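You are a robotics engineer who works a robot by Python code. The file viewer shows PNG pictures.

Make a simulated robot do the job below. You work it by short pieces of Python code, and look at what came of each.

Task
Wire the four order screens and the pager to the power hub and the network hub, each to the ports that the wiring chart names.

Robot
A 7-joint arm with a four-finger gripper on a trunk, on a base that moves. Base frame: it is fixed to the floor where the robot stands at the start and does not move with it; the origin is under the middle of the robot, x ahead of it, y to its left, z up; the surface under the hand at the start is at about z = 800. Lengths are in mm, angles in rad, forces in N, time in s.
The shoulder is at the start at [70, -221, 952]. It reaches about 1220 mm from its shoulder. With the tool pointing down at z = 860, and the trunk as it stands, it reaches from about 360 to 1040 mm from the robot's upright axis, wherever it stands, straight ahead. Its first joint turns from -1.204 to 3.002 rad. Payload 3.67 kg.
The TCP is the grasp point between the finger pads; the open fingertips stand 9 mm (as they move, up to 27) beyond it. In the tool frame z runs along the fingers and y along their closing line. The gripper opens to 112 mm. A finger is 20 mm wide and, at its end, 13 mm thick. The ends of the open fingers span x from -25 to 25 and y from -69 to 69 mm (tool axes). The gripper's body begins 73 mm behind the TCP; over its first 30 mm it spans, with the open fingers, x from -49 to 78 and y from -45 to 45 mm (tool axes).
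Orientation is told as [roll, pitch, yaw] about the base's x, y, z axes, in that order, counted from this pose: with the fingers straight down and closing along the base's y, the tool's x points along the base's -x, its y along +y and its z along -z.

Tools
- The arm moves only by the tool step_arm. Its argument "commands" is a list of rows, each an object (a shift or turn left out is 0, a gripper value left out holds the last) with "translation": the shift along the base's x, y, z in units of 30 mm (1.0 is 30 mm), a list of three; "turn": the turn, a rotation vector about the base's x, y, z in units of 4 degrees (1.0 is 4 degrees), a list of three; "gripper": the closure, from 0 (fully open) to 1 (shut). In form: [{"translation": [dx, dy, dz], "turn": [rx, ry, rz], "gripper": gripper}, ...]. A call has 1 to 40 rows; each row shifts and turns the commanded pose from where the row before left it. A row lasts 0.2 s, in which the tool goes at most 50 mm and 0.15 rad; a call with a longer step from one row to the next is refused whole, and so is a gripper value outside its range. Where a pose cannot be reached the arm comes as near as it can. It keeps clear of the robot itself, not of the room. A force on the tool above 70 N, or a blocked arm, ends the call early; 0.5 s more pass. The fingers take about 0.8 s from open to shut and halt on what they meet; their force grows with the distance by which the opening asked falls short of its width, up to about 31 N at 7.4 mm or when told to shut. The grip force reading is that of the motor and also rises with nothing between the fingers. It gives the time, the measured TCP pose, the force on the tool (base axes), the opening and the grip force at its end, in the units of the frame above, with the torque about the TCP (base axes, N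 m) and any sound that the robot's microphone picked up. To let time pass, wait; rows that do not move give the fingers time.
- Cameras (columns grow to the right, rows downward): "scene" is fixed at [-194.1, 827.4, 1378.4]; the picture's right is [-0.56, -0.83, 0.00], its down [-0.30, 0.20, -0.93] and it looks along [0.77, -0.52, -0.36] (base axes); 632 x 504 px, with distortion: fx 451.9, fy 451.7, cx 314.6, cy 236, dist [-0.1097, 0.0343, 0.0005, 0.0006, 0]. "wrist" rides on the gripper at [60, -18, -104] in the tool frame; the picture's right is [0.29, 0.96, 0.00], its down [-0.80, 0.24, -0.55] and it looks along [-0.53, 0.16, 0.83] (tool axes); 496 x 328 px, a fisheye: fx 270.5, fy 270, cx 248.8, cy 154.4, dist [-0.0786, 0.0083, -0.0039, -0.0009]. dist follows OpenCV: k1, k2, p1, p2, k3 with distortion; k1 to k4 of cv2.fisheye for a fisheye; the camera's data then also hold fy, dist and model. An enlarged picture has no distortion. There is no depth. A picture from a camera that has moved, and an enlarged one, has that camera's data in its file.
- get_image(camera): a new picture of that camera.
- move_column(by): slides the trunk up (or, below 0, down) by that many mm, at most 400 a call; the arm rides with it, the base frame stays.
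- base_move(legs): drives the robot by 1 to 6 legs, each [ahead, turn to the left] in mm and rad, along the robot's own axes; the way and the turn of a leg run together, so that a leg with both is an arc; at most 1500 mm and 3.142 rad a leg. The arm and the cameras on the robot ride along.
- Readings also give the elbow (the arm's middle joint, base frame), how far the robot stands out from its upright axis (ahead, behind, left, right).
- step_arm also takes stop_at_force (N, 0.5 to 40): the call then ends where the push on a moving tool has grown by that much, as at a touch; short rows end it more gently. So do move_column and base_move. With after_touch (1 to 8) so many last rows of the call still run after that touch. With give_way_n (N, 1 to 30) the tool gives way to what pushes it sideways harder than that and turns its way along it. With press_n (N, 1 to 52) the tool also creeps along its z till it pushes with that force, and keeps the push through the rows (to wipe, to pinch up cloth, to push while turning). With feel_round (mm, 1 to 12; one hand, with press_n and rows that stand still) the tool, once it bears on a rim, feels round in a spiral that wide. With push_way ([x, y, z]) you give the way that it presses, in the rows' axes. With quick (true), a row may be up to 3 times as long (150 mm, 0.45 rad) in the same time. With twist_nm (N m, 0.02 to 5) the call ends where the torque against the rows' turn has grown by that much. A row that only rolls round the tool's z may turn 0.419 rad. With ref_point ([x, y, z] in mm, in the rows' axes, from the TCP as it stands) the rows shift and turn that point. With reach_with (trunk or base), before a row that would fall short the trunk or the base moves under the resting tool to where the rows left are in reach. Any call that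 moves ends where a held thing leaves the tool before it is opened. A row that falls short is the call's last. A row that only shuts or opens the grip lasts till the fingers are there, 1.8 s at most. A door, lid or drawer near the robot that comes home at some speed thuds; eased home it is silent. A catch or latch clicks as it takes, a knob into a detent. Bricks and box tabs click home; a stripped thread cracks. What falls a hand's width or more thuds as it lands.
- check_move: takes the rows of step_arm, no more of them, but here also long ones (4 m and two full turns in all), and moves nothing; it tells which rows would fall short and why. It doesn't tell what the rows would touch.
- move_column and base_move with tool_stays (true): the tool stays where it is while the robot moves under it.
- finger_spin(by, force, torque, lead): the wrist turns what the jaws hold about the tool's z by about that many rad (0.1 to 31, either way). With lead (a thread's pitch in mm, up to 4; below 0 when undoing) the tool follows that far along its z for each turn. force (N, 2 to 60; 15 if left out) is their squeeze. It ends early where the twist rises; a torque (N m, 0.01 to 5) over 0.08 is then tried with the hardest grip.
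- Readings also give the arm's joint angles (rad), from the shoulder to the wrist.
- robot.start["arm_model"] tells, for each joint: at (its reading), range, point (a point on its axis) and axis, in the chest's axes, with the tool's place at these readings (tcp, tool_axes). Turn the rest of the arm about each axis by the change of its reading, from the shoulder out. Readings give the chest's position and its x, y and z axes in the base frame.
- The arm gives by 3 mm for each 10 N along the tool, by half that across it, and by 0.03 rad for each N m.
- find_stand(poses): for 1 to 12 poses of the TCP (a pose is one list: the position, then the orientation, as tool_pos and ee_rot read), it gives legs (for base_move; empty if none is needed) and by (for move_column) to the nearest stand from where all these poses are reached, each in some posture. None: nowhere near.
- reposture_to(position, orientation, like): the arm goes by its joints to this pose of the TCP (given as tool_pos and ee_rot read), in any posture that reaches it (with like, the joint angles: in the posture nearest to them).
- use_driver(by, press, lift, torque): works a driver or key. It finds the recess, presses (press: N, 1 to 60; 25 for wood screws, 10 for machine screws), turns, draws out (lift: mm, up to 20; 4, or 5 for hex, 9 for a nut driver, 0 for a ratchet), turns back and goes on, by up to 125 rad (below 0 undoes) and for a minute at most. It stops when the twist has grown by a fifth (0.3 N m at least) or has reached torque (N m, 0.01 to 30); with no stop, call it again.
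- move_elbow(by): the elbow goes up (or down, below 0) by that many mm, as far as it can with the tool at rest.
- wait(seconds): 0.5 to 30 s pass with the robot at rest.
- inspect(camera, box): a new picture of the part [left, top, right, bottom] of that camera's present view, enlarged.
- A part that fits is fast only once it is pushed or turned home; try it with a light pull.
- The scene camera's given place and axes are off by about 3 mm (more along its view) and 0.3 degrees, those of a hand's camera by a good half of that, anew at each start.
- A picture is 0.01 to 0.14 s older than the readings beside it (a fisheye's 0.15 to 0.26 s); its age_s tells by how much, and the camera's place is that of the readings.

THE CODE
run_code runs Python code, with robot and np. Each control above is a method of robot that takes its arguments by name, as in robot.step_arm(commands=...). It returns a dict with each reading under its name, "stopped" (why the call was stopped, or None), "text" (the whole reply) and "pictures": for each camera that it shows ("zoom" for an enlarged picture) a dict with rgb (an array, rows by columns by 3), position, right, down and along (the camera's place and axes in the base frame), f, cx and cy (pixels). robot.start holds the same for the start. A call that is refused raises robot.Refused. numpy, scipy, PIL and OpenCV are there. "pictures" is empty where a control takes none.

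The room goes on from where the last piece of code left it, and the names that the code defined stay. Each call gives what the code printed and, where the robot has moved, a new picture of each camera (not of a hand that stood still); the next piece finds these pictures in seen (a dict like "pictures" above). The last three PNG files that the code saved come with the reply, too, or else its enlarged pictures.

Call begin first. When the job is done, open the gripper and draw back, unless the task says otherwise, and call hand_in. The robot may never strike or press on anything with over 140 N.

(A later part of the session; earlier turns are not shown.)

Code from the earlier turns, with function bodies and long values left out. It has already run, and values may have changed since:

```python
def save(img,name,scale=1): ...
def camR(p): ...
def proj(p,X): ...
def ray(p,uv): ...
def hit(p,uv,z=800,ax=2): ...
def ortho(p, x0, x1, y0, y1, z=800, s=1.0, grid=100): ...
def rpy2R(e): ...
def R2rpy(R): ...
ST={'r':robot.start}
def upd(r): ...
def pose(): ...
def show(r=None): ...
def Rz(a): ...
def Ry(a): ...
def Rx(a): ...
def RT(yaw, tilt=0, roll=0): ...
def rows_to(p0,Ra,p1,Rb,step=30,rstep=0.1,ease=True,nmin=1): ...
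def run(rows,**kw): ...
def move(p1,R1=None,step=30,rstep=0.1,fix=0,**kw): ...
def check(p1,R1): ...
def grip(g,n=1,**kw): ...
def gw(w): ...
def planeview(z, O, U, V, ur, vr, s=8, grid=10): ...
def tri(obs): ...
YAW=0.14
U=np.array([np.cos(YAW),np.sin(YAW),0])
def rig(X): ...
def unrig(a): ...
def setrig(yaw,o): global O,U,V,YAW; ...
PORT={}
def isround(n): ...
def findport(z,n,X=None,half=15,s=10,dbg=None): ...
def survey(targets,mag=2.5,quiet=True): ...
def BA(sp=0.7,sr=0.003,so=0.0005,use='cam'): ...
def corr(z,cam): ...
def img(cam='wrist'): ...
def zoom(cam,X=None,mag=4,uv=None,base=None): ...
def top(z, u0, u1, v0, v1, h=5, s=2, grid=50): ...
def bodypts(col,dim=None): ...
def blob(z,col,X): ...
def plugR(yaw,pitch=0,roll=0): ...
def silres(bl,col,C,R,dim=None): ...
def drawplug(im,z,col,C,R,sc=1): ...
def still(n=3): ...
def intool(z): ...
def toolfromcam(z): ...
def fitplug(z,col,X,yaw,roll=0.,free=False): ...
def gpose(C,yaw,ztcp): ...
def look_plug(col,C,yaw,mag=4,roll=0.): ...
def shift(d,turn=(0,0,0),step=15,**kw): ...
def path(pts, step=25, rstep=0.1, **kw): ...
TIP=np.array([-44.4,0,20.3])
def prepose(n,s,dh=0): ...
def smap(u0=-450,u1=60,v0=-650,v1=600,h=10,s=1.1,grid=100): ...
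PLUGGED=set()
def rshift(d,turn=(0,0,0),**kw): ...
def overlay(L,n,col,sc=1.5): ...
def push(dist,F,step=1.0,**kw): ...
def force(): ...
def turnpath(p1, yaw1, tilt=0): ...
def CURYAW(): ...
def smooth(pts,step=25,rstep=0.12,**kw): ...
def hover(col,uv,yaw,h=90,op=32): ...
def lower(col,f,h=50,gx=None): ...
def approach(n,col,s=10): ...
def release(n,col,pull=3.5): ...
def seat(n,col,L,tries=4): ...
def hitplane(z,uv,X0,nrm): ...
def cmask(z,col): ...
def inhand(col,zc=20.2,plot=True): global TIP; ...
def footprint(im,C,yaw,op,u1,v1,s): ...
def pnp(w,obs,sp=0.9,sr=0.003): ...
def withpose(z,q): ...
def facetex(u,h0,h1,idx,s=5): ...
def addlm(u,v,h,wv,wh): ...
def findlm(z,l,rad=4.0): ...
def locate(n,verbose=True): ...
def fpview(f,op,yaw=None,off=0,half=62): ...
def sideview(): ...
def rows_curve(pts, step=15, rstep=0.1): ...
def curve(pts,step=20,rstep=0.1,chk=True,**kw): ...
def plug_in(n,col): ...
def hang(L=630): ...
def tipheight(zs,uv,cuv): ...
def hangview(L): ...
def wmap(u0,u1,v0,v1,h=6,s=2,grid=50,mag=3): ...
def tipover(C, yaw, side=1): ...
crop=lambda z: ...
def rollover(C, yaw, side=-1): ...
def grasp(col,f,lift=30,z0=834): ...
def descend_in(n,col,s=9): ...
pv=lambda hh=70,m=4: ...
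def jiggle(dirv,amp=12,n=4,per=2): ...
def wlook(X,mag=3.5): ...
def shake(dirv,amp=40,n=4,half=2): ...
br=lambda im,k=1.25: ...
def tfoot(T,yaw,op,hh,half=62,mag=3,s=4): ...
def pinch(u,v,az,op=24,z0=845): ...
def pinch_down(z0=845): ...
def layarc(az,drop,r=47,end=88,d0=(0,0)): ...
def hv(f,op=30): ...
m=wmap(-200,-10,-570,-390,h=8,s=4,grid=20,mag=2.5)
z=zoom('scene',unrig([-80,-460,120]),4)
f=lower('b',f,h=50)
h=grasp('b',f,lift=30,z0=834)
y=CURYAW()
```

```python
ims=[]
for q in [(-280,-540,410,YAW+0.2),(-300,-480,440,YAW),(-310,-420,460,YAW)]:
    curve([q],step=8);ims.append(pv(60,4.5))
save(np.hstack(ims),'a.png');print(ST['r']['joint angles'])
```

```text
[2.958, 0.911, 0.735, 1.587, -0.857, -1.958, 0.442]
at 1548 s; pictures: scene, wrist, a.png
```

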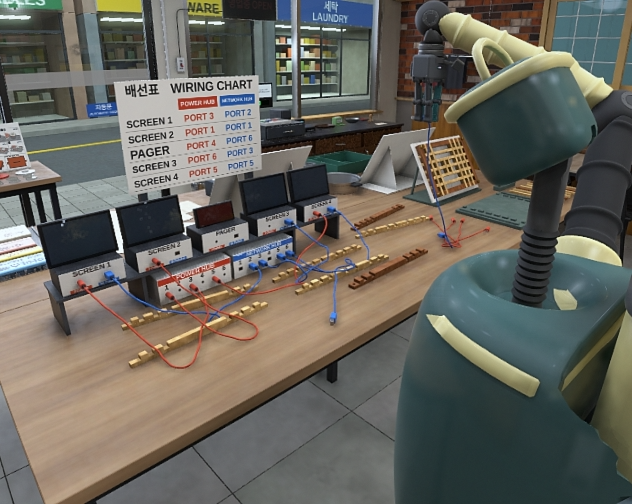

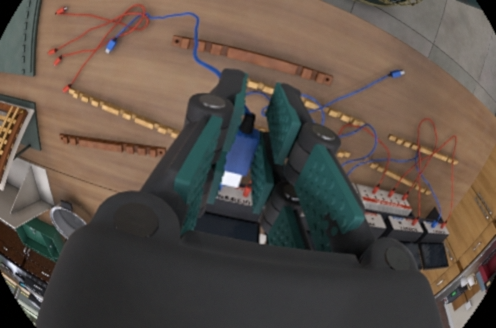

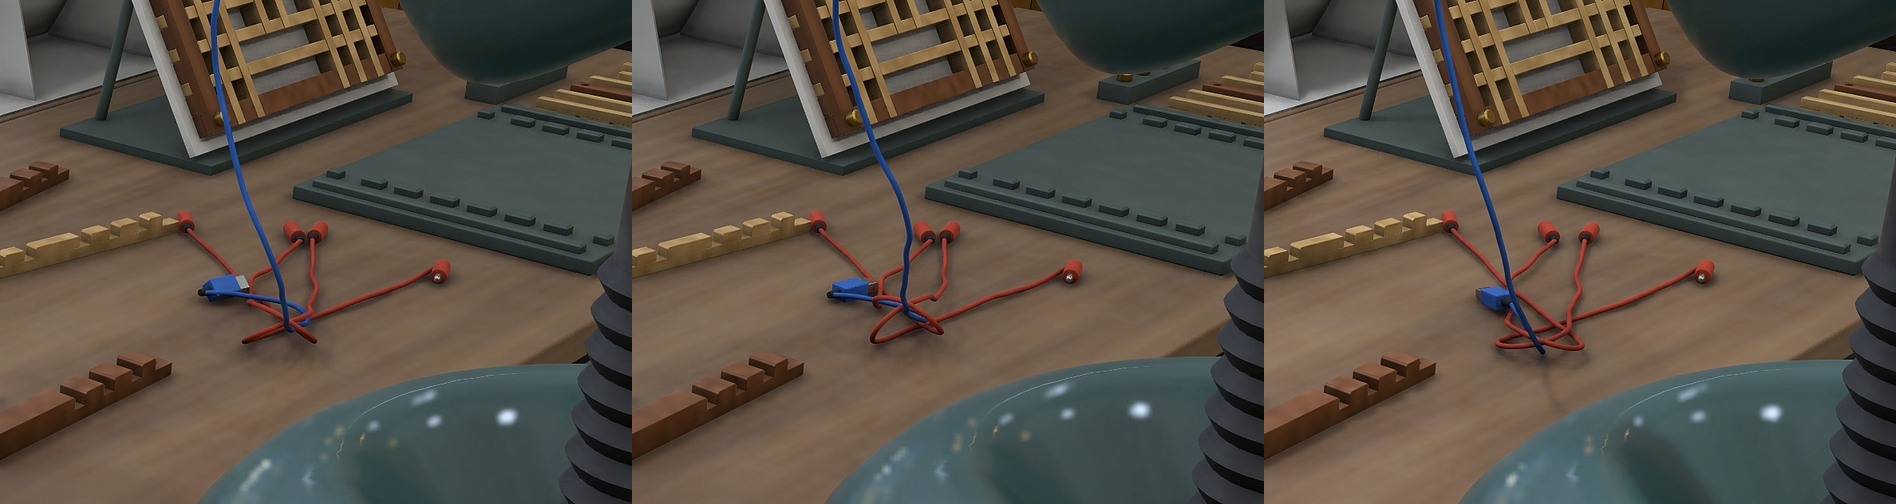

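```python
ims=[]
for k in range(3):
    r=upd(robot.move_column(by=45));ims.append(zoom('scene',unrig([-290,-650,50]),6)['rgb'])
save(np.hstack(ims),'a.png');print(ST['r']['joint angles'],rig(pose()[0]))
```

```text
[2.96, 0.909, 0.735, 1.583, -0.853, -1.96, 0.44] [-310.89 -418.85  596.4 ]
at 1553 s; pictures: scene, wrist, a.png
```

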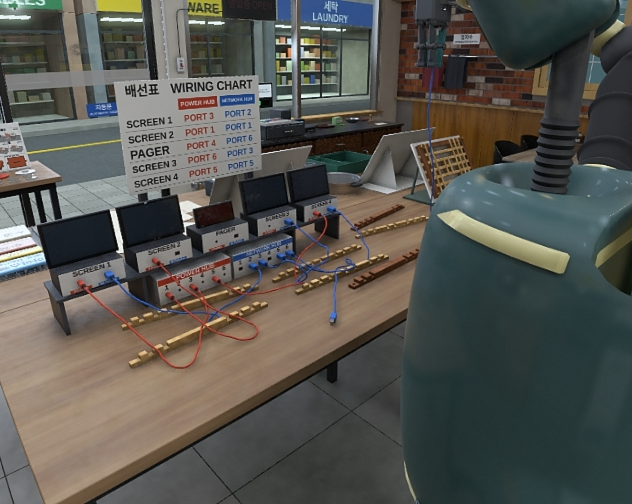

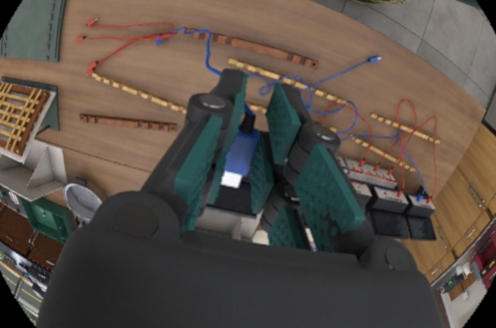

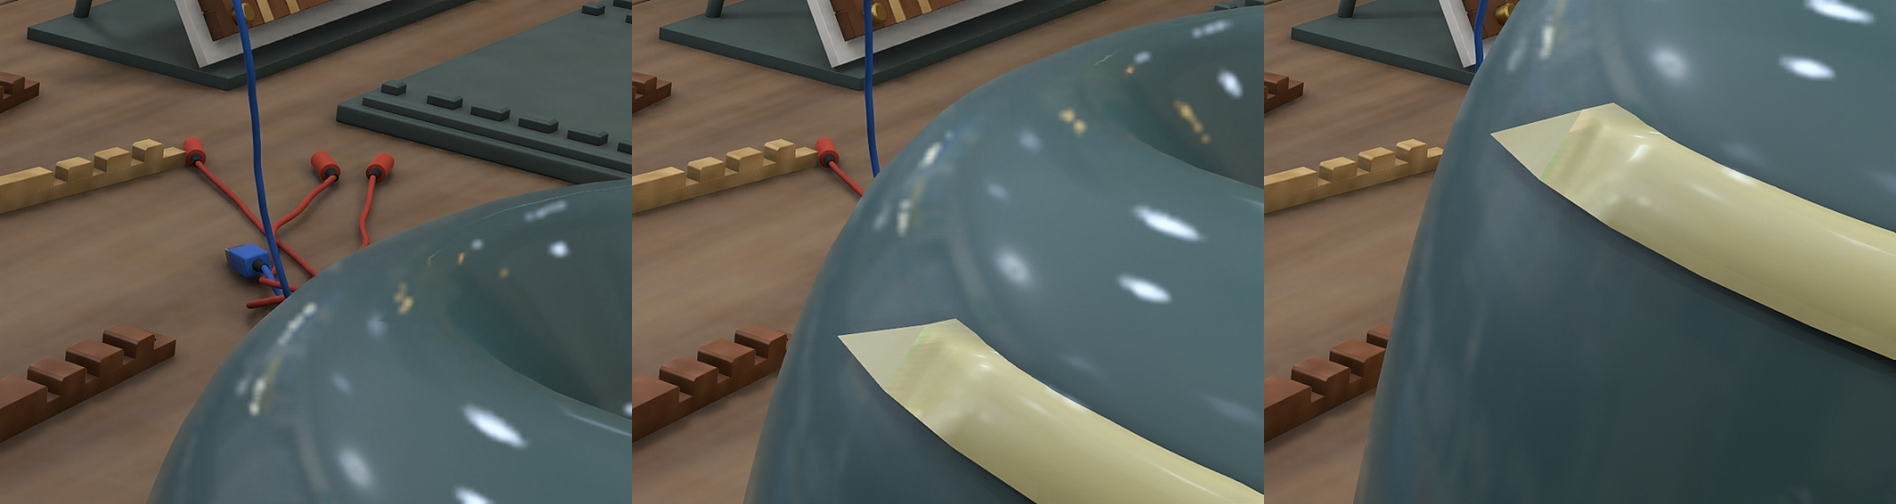

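```python
w=img();z2=zoom('wrist',uv=np.array([160,45]),mag=3,base=w);z3=zoom('wrist',uv=np.array([180,36]),mag=6,base=w)
save(np.hstack([z2['rgb'],z3['rgb']]),'a.png',1.6)
```

```text
at 1556 s; pictures: a.png
```

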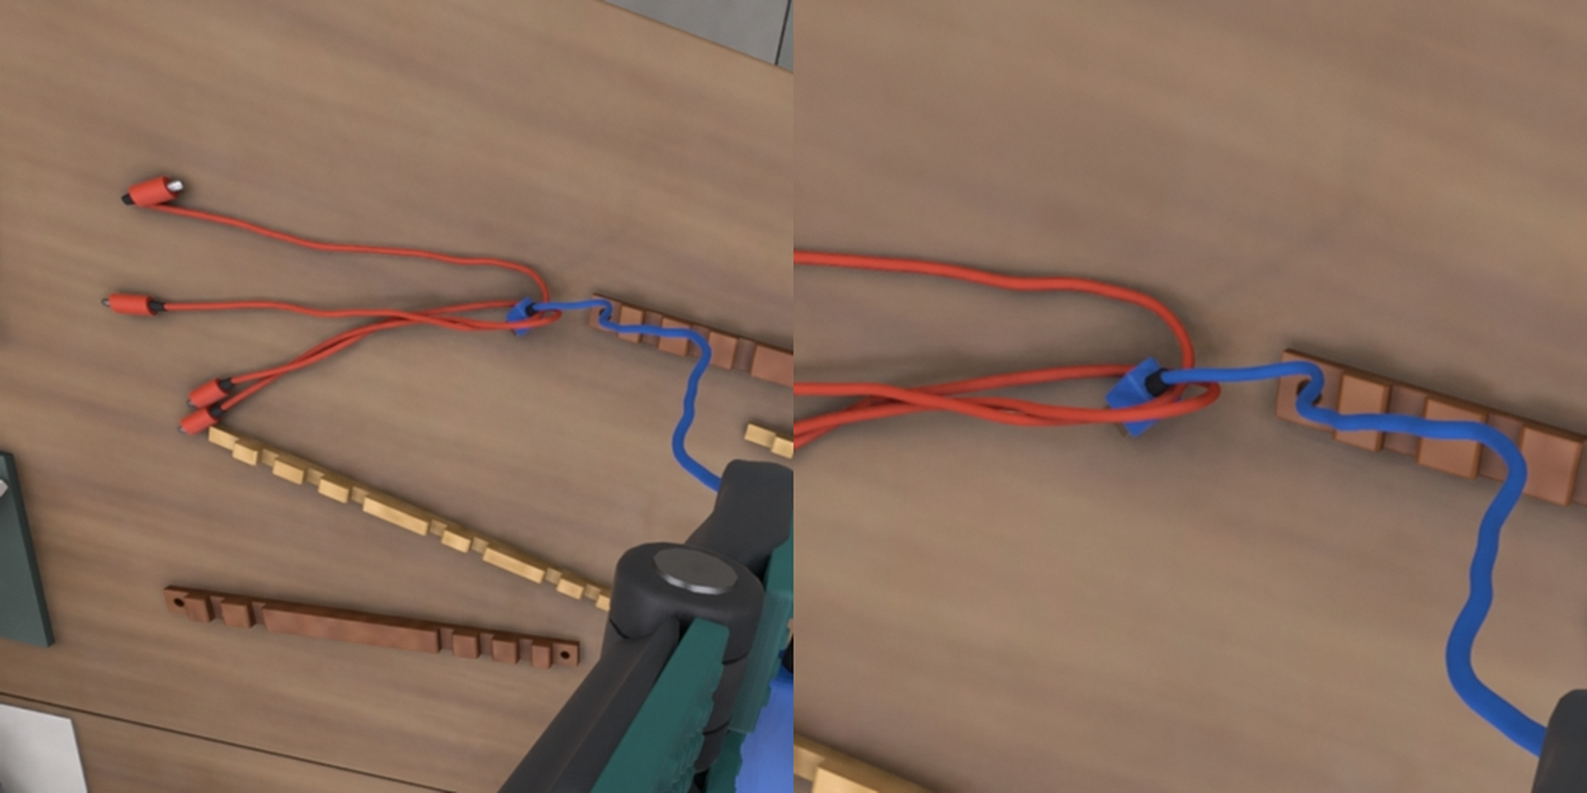

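```python
def wl(X,mag=3):
    return zoom('wrist',unrig(X),mag)['rgb']
curve([(-290,-520,620,YAW),(-275,-590,620,YAW)],step=8)
a1=wl([-240,-650,30],3.5)
r=upd(robot.move_column(by=90))
a2=wl([-240,-650,60],3.5)
save(np.hstack([a1,a2]),'a.png',1.6);print(ST['r']['joint angles'],rig(pose()[0]))
```

```text
[2.93, 0.887, 0.572, 1.229, -0.983, -2.012, 0.035] [-276.64 -592.83  709.3 ]
at 1564 s; pictures: scene, wrist, a.png
```

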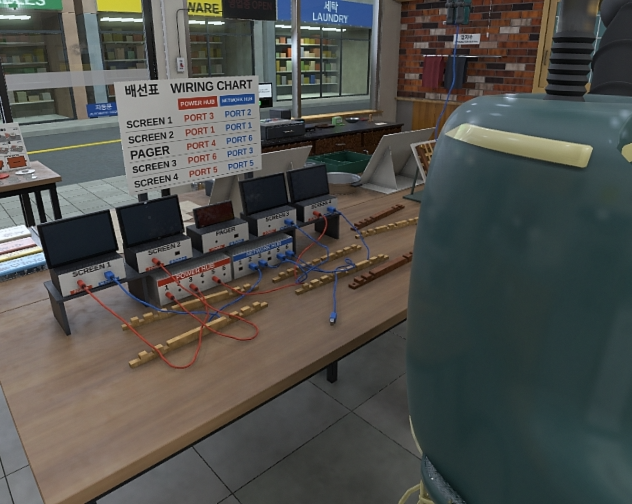

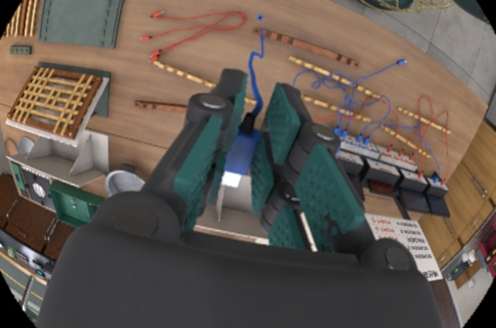

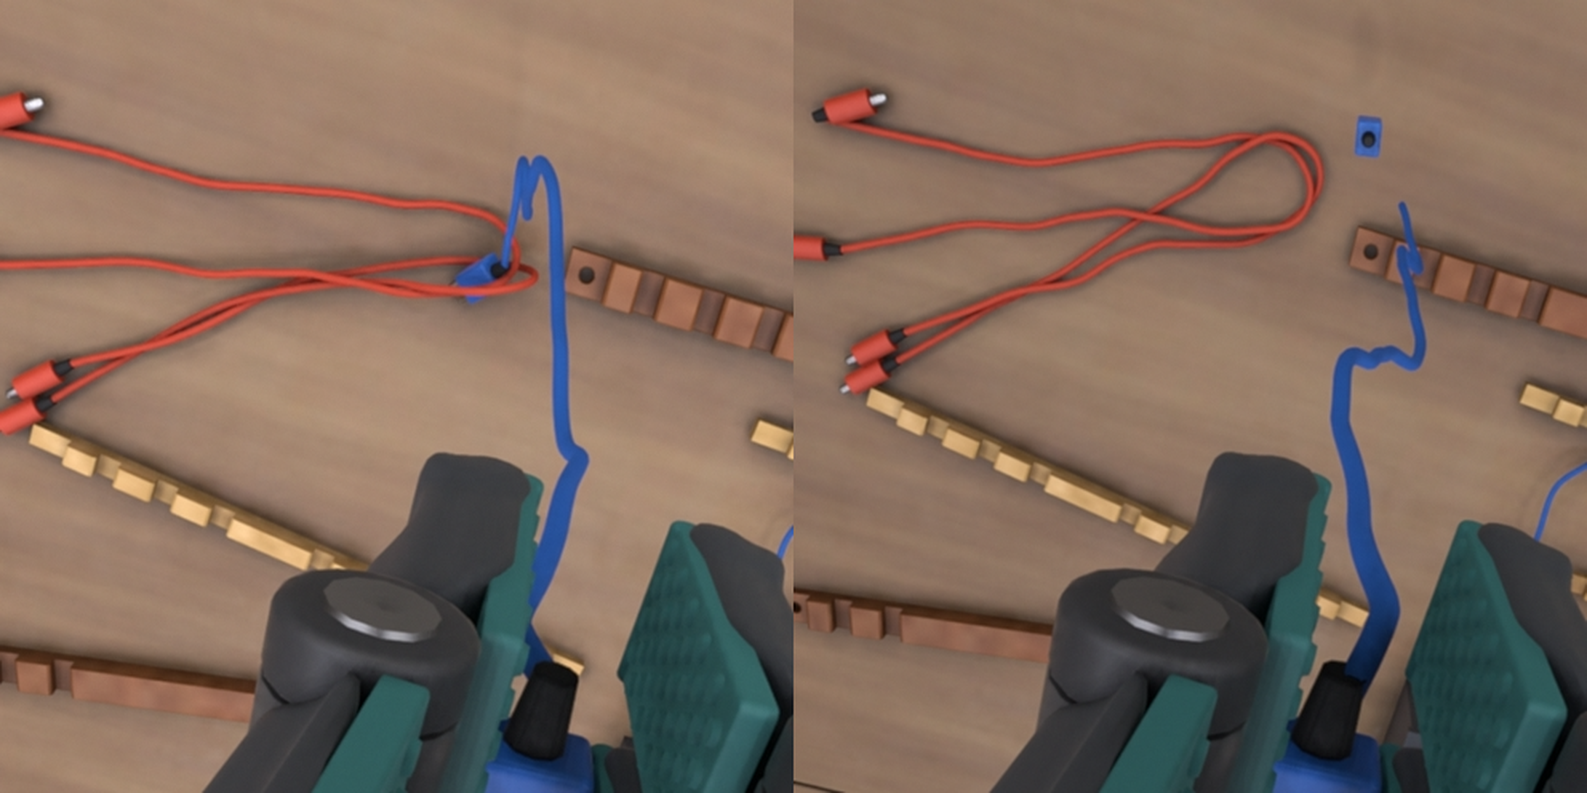

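```python
robot.wait(seconds=8)
a2=wl([-280,-595,90],4);robot.wait(seconds=0.5);a3=wl([-280,-595,90],4)
save(np.hstack([a2,a3]),'a.png',1.4)
```

```text
at 1575 s; pictures: scene, wrist, a.png
```

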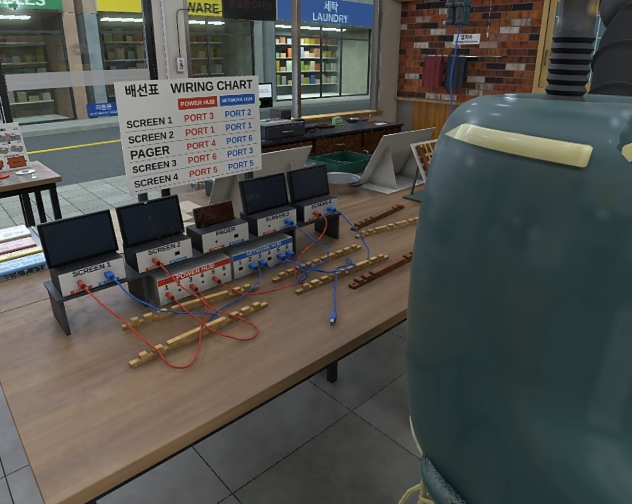

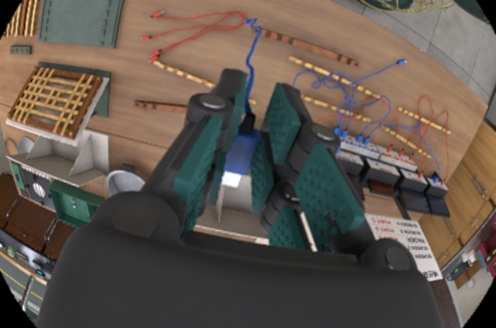

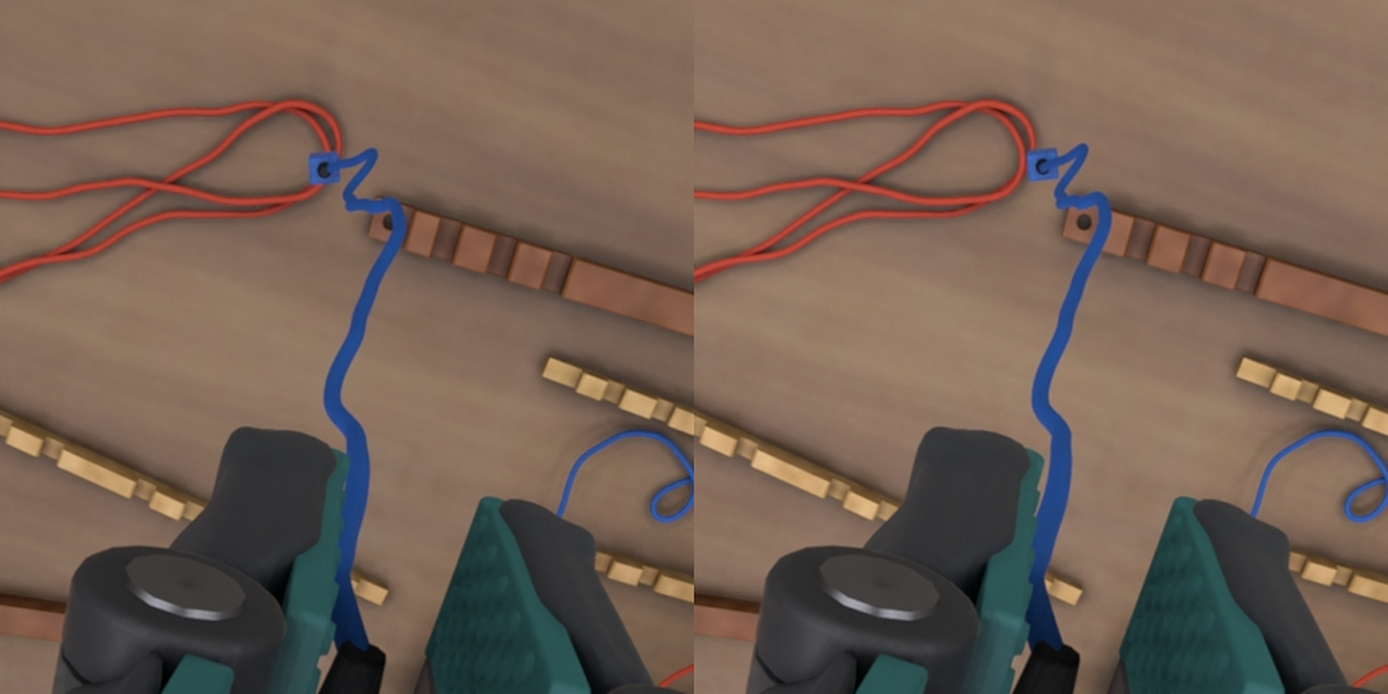

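```python
r=upd(robot.move_column(by=130,tool_stays=True));print(r['joint angles'],r['trunk travel left (down, up)'],rig(pose()[0]))
curve([(-310,-450,700,YAW),(-335,-240,690,YAW)],step=9)
print(ST['r']['joint angles'])
robot.wait(seconds=15)
z=zoom('scene',unrig([-335,-240,50]),8);a2=wl([-335,-240,80],6)
save(np.hstack([z['rgb'][:496],a2]),'a.png',1.3)
```

```text
[2.957, 1.061, 0.531, 1.494, -1.072, -1.888, 0.157] [-755.0, 85.0] [-276.77 -591.09  709.8 ]
[2.772, 0.92, 0.963, 1.977, -0.82, -1.714, 0.857]
at 1602 s; pictures: scene, wrist, a.png
```

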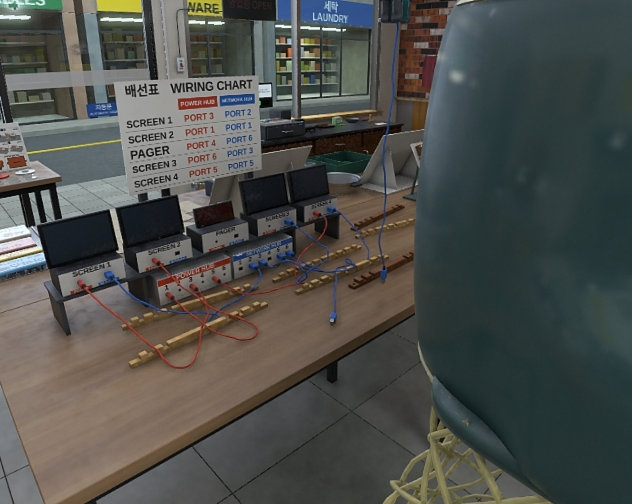

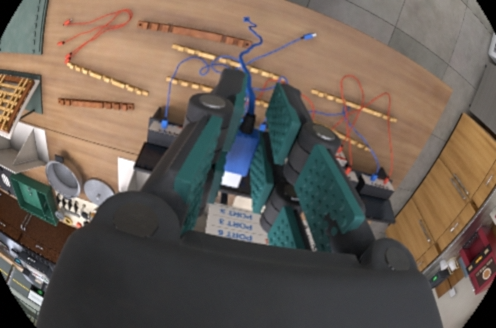

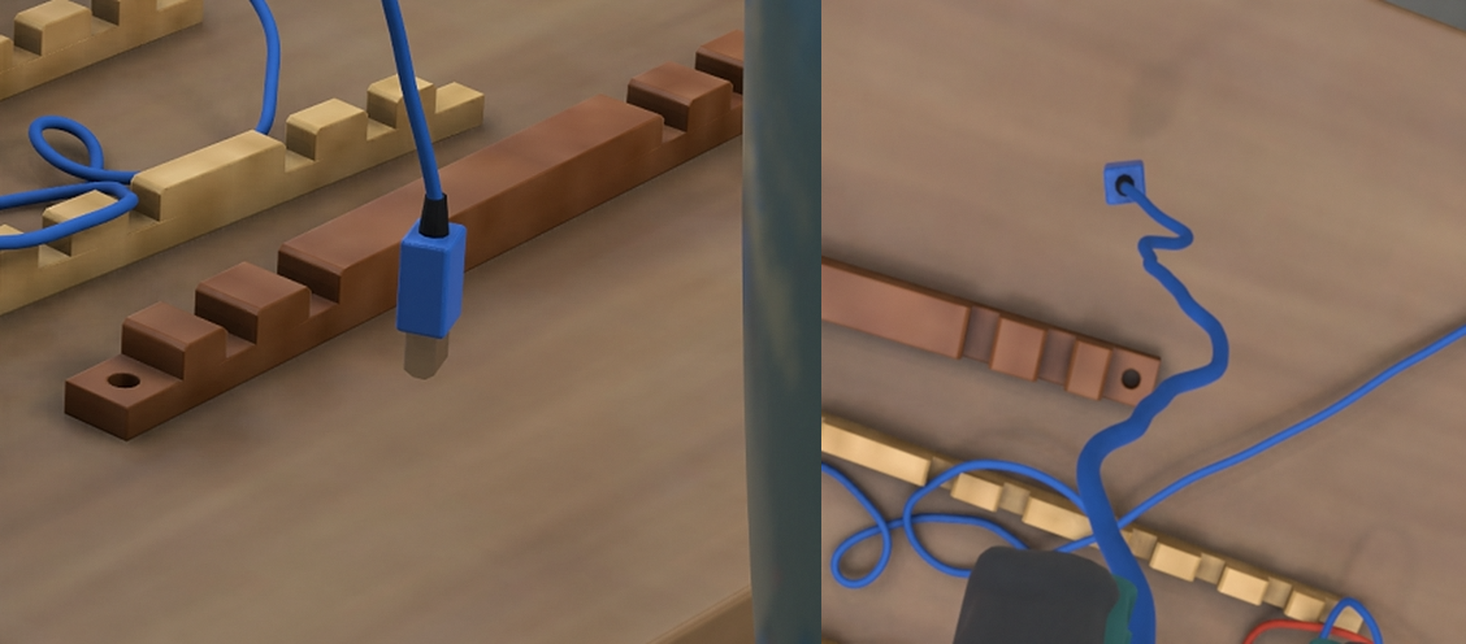

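```python
z=zoom('scene',unrig([-335,-240,50]),8);w=zoom('wrist',unrig([-335,-240,80]),6)
def cen(z,col,X): return blob(z,col,unrig(X))['cen']
def hangpos(col,X,ms=8,mw=6):
    z=zoom('scene',unrig(X),ms);w=zoom('wrist',unrig(X),mw)
    a=cen(z,col,X);b=cen(w,col,X);P,res=tri([(z,a),(w,b)]);print('plug centre',rig(P),res,'TCP',rig(pose()[0]))
    save(np.hstack([z['rgb'][:496],w['rgb']]),'a.png');return rig(P)
for i in range(3):
    P=hangpos('b',[-335,-240,65]);robot.wait(seconds=0.5)
```

```text
plug centre [-335.88 -247.17   58.58] [0.87, 0.87] TCP [-333.25 -240.67  690.6 ]
plug centre [-335.89 -247.18   58.59] [0.88, 0.88] TCP [-333.25 -240.67  690.6 ]
plug centre [-335.91 -247.21   58.62] [0.89, 0.89] TCP [-333.25 -240.67  690.6 ]
at 1604 s; pictures: scene, wrist, a.png
```

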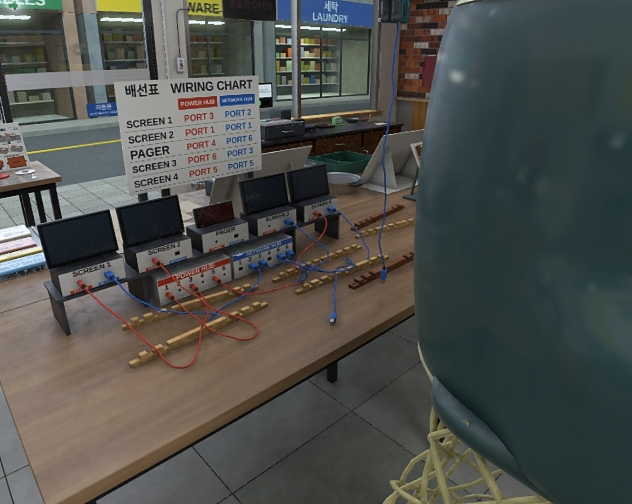

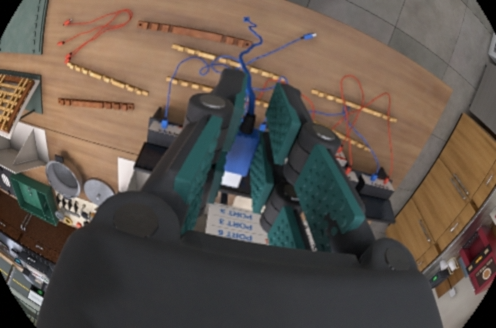

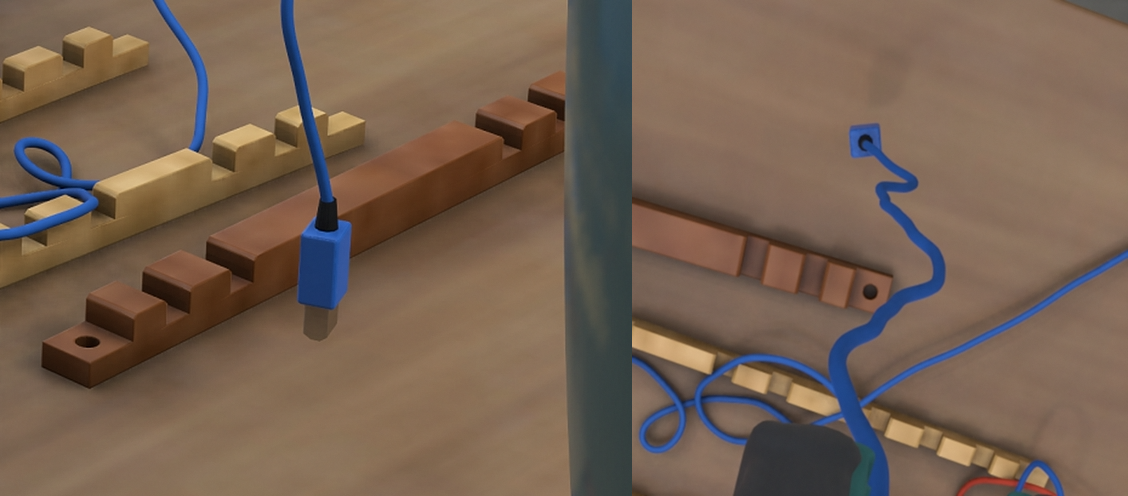

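```python
layarc(np.radians(21),35,r=50,d0=(-42,-18))
rshift([12,2,-8],step=3)
z=zoom('scene',unrig([-345,-250,20]),8);w=zoom('wrist',unrig([-345,-250,10]),6)
save(np.hstack([z['rgb'][:496],w['rgb']]),'a.png');print(rig(pose()[0]),ST['r']['joint angles'])
```

```text
[-315.7  -240.37  607.5 ] [2.642, 0.969, 0.983, 2.063, -0.927, -1.632, 0.902]
at 1622 s; pictures: scene, wrist, a.png
```

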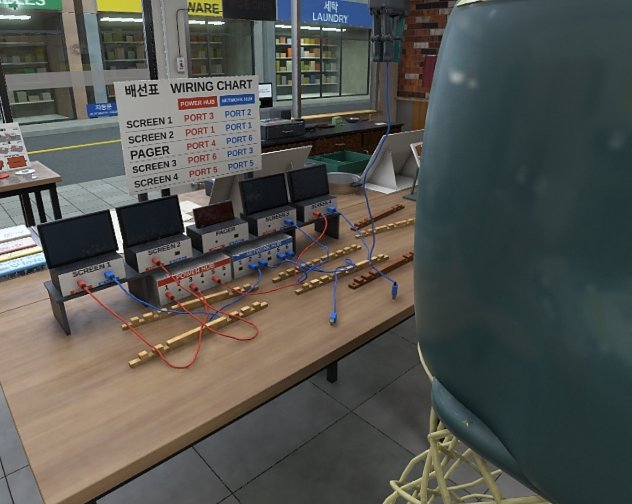

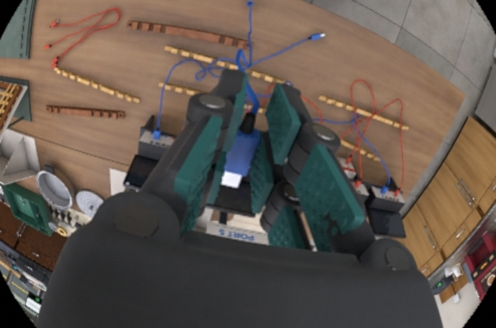

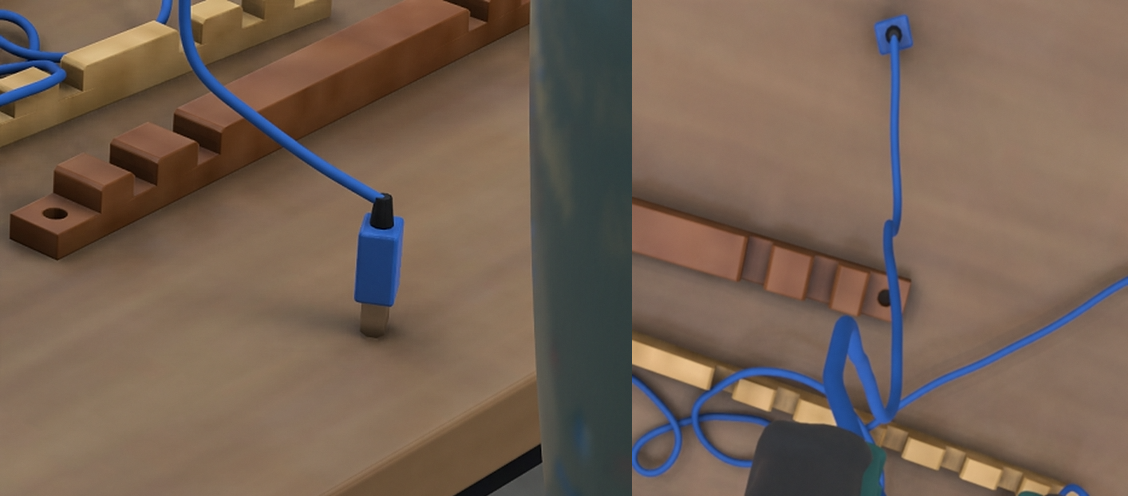

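```python
ims=[]
for k in range(3):
    rshift([28,13,0],step=4)
    ims.append(zoom('scene',unrig([-345,-250,20]),8)['rgb'])
save(np.hstack(ims),'a.png');print(rig(pose()[0]),ST['r']['joint angles'])
```

```text
[-233.35 -200.51  606.3 ] [2.534, 0.81, 0.995, 1.895, -0.93, -1.569, 0.857]
at 1630 s; pictures: scene, wrist, a.png
```

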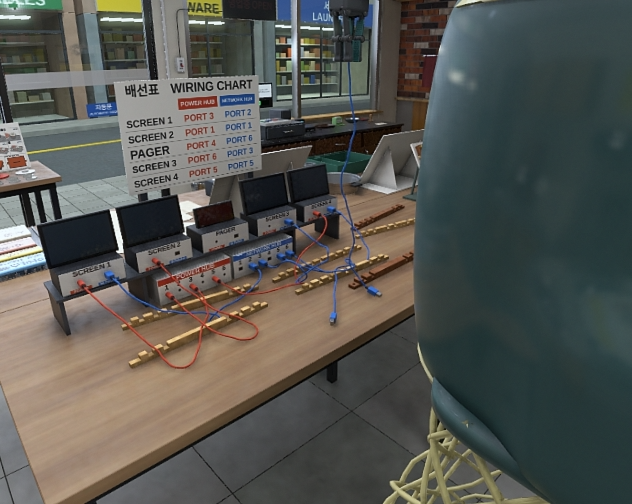

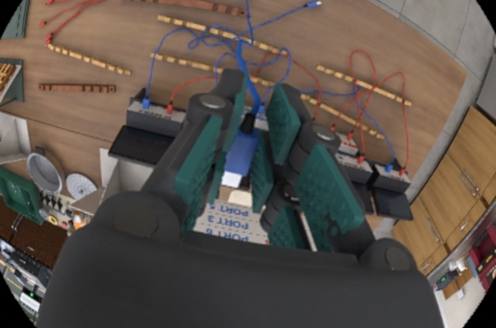

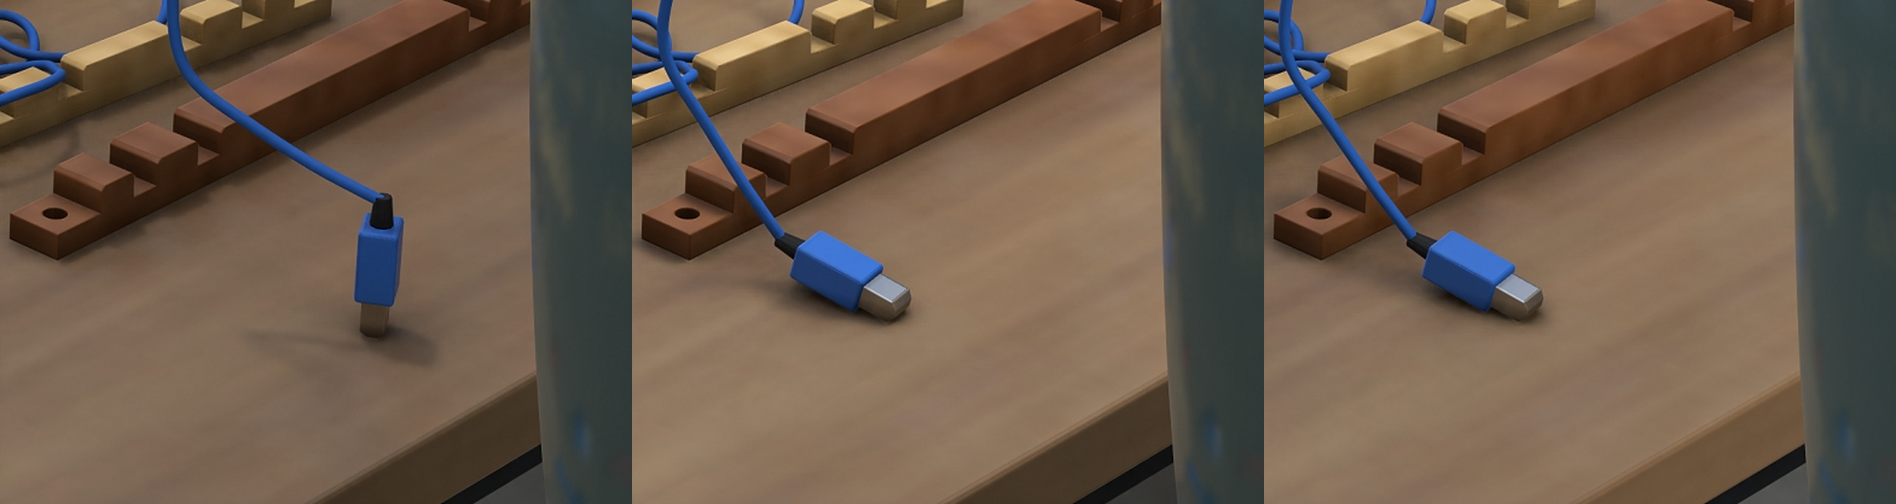

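```python
curve([(-225,-190,540,YAW),(-170,-120,420,YAW),(-120,-60,310,YAW)],step=12)
r=upd(robot.move_column(by=-355,tool_stays=True));print(r['joint angles'],r['trunk travel left (down, up)'],rig(pose()[0]),r['stopped'])
h2=inhand('b');TIP[1]=0.15
z=zoom('scene',unrig([-190,-120,100]),3)
save(np.hstack([z['rgb'][:496],h2['im']]),'a.png',1.3)
```

```text
[2.395, 0.469, 1.105, 1.51, -0.857, -1.602, 0.84] [-400.0, 440.0] [-121.26  -60.94  310.2 ] None
in hand: front x -30.2, right edge y 8.2, width 16.1 TIP [-43.68   0.    20.2 ]
at 1643 s; pictures: scene, wrist, a.png
```

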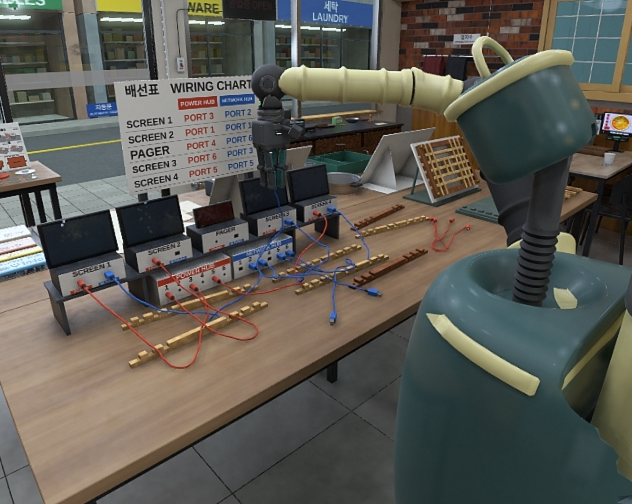

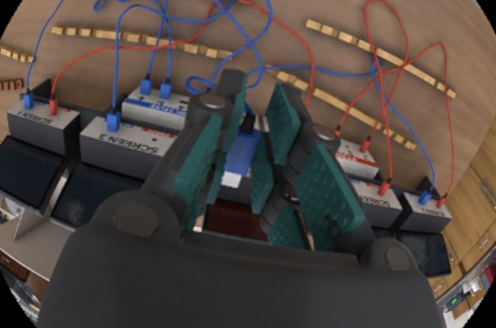

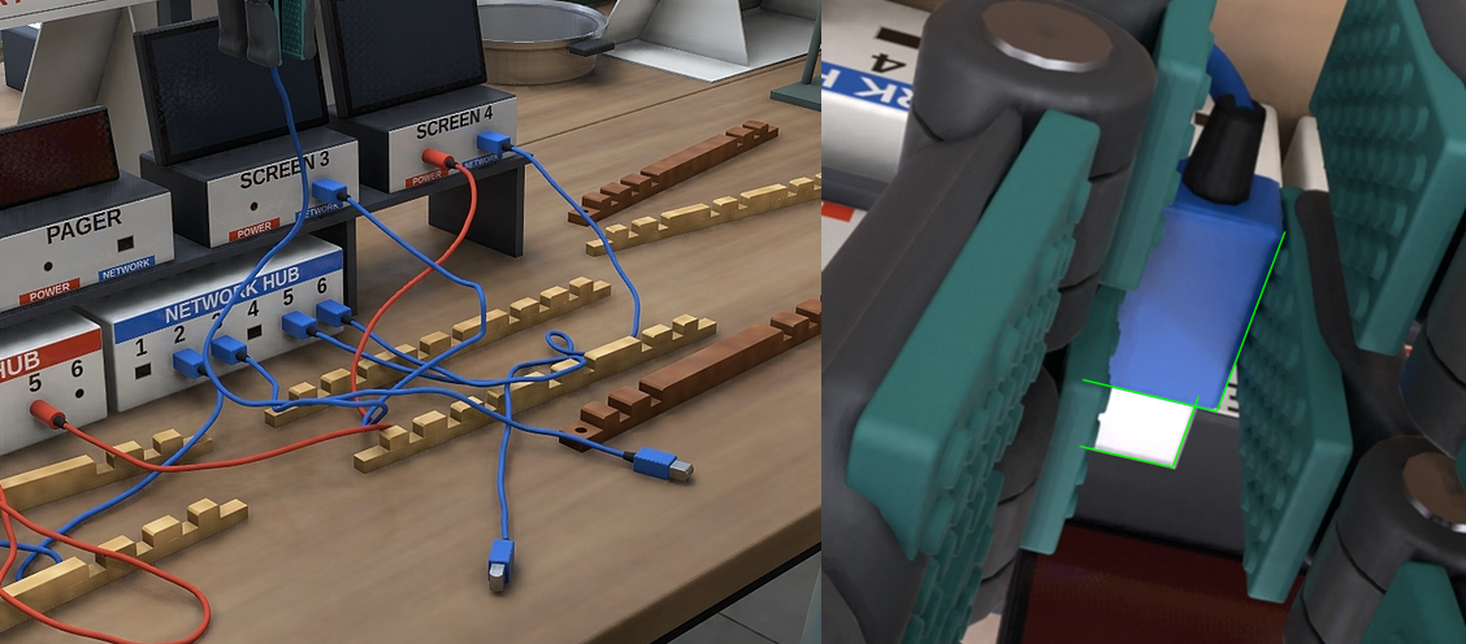

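```python
n='N1';a=rig(prepose(n,14,45))
curve([(-190,0,250,YAW),(-230,20,150,YAW),(-150,0,120,YAW),(a[0]-15,a[1],110,YAW),(*a,YAW)],step=12)
h2=inhand('b');TIP[1]=0.15
z=zoom('scene',unrig([-110,-60,40]),4.5);w=zoom('wrist',PORT[n]-50*U,2)
save(np.hstack([z['rgb'][:496],w['rgb']]),'a.png',1.3);show()
```

```text
in hand: front x -30.4, right edge y 8.3, width 16.1 TIP [-43.9   0.   20.2]
t 1652.5 p [820.9, 353.6, 892.6] rpy [-0.001, 0.0, 0.153] F [0.2, 0.1, 0.5] T [0.02, 0.0, 0.0] w 16.1 ff 30.8 stop None
at 1653 s; pictures: scene, wrist, a.png
```

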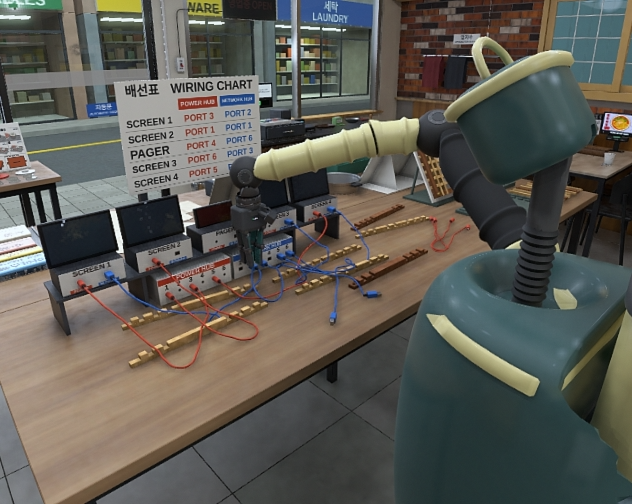

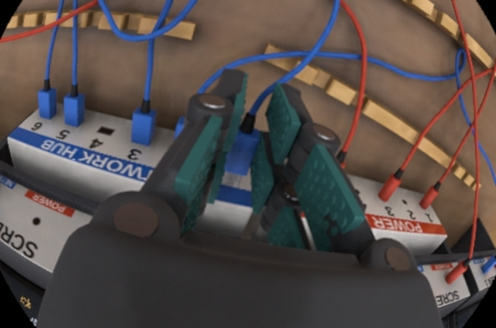

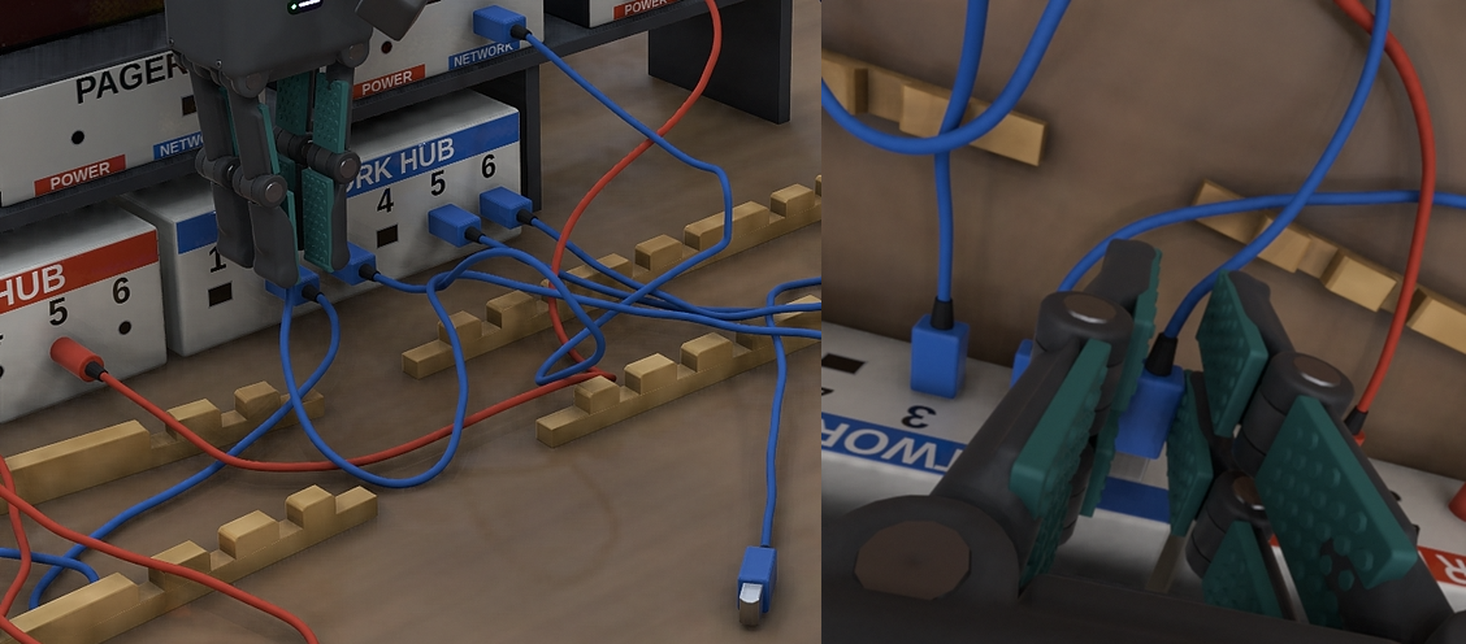

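```python
L,ok=descend_in('N1','b');print(len(PLUGGED),PLUGGED)
```

```text
tip-port [-14.32   1.26  43.98] rot [ 2.  1. -3.] holes 3 marks 23 res 1.9 dcam [-0.39  0.39  0.72]
tip-port [-6.8  -0.41  3.27] rot [ 2.  0. -4.] holes 3 marks 21 res 1.1 dcam [-0.4   0.55  1.62]
tip-port [-4.09 -0.01 -1.49] rot [ 1.  2. -3.] holes 4 marks 21 res 15.2 dcam [-0.38  0.42 -0.76]
tip-port [-3.95  0.28 -0.52] rot [ 2.  0. -3.] holes 3 marks 21 res 1.5 dcam [-0.64  0.65  0.11]
push: rig [-38.29 -28.66  48.8 ] F [-3.01  1.48 -1.  ] |  | []
tip-port [ 4.35 -0.02  0.58] rot [ 1.  2. -4.] holes 3 marks 24 res 1.5 dcam [-1.87  0.78  0.69]
push: rig [-29.1  -28.17  47.6 ] F [-21.77  -1.36   2.7 ] |  | ['heard: snap']
tip-port [13.29  0.13  0.49] rot [-2.  8. -2.] holes 4 marks 26 res 2.5 dcam [-1.09  0.28  0.18]
pull test F [ 3.86  2.03 -1.4 ] depth before/after 13.3 13.3
N1 DONE
14 {'S1n', 'S4n', 'P1', 'S4p', 'S3n', 'P5', 'S2p', 'N5', 'N2', 'S1p', 'P3', 'N3', 'N1', 'N6'}
at 1676 s; pictures: scene, wrist, a.png
```

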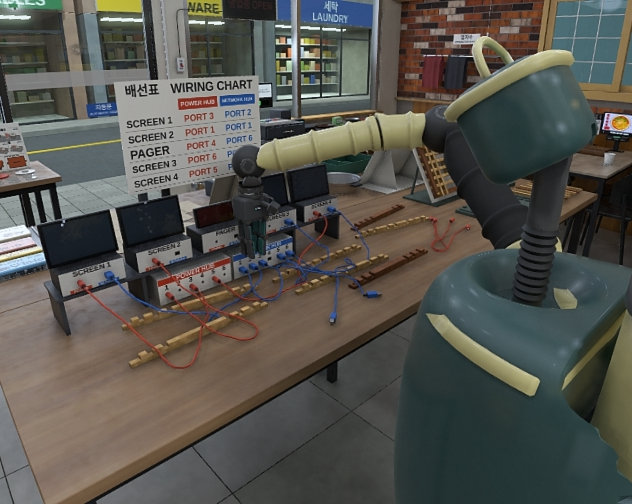

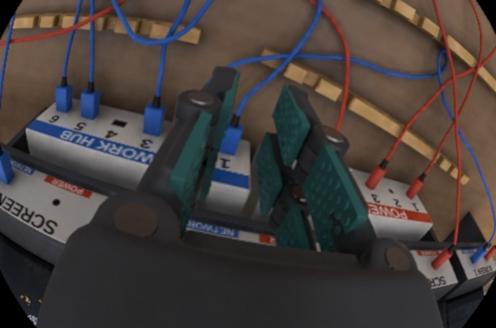

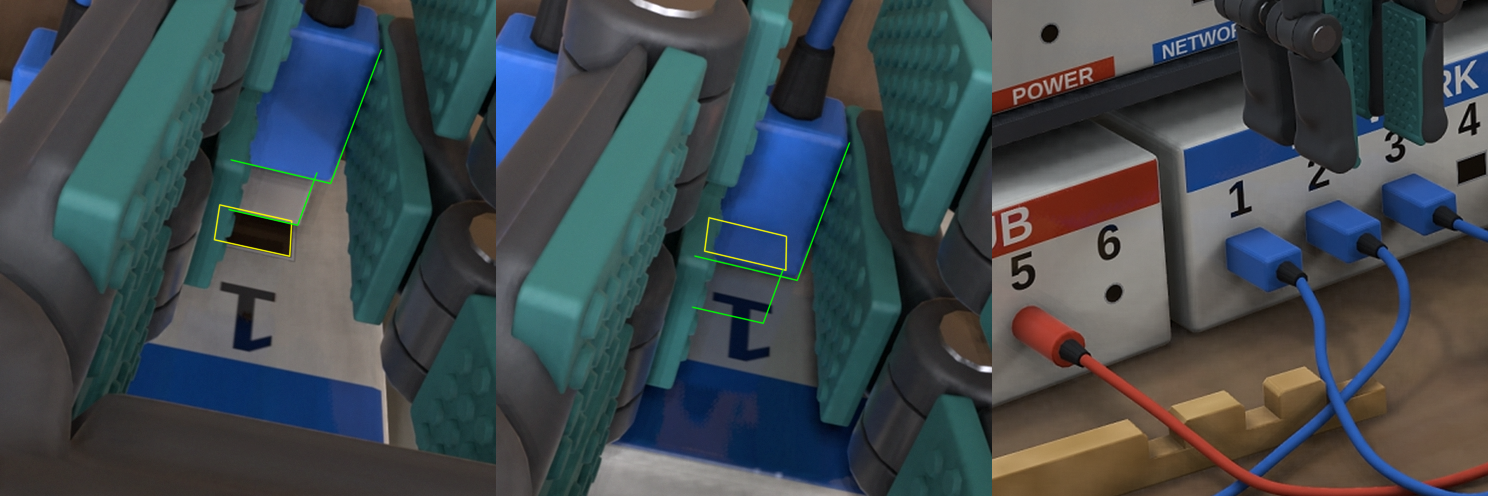

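```python
curve([(-110,-40,200,YAW),(-220,-400,280,YAW),(-270,-740,220,YAW)],step=30);grip(0)
m=wmap(-380,-40,-960,-540,h=6,s=3)
save(m,'a.png');save(pv(20,6),'b.png',2)
```

```text
at 1685 s; pictures: scene, wrist, a.png, b.png
```

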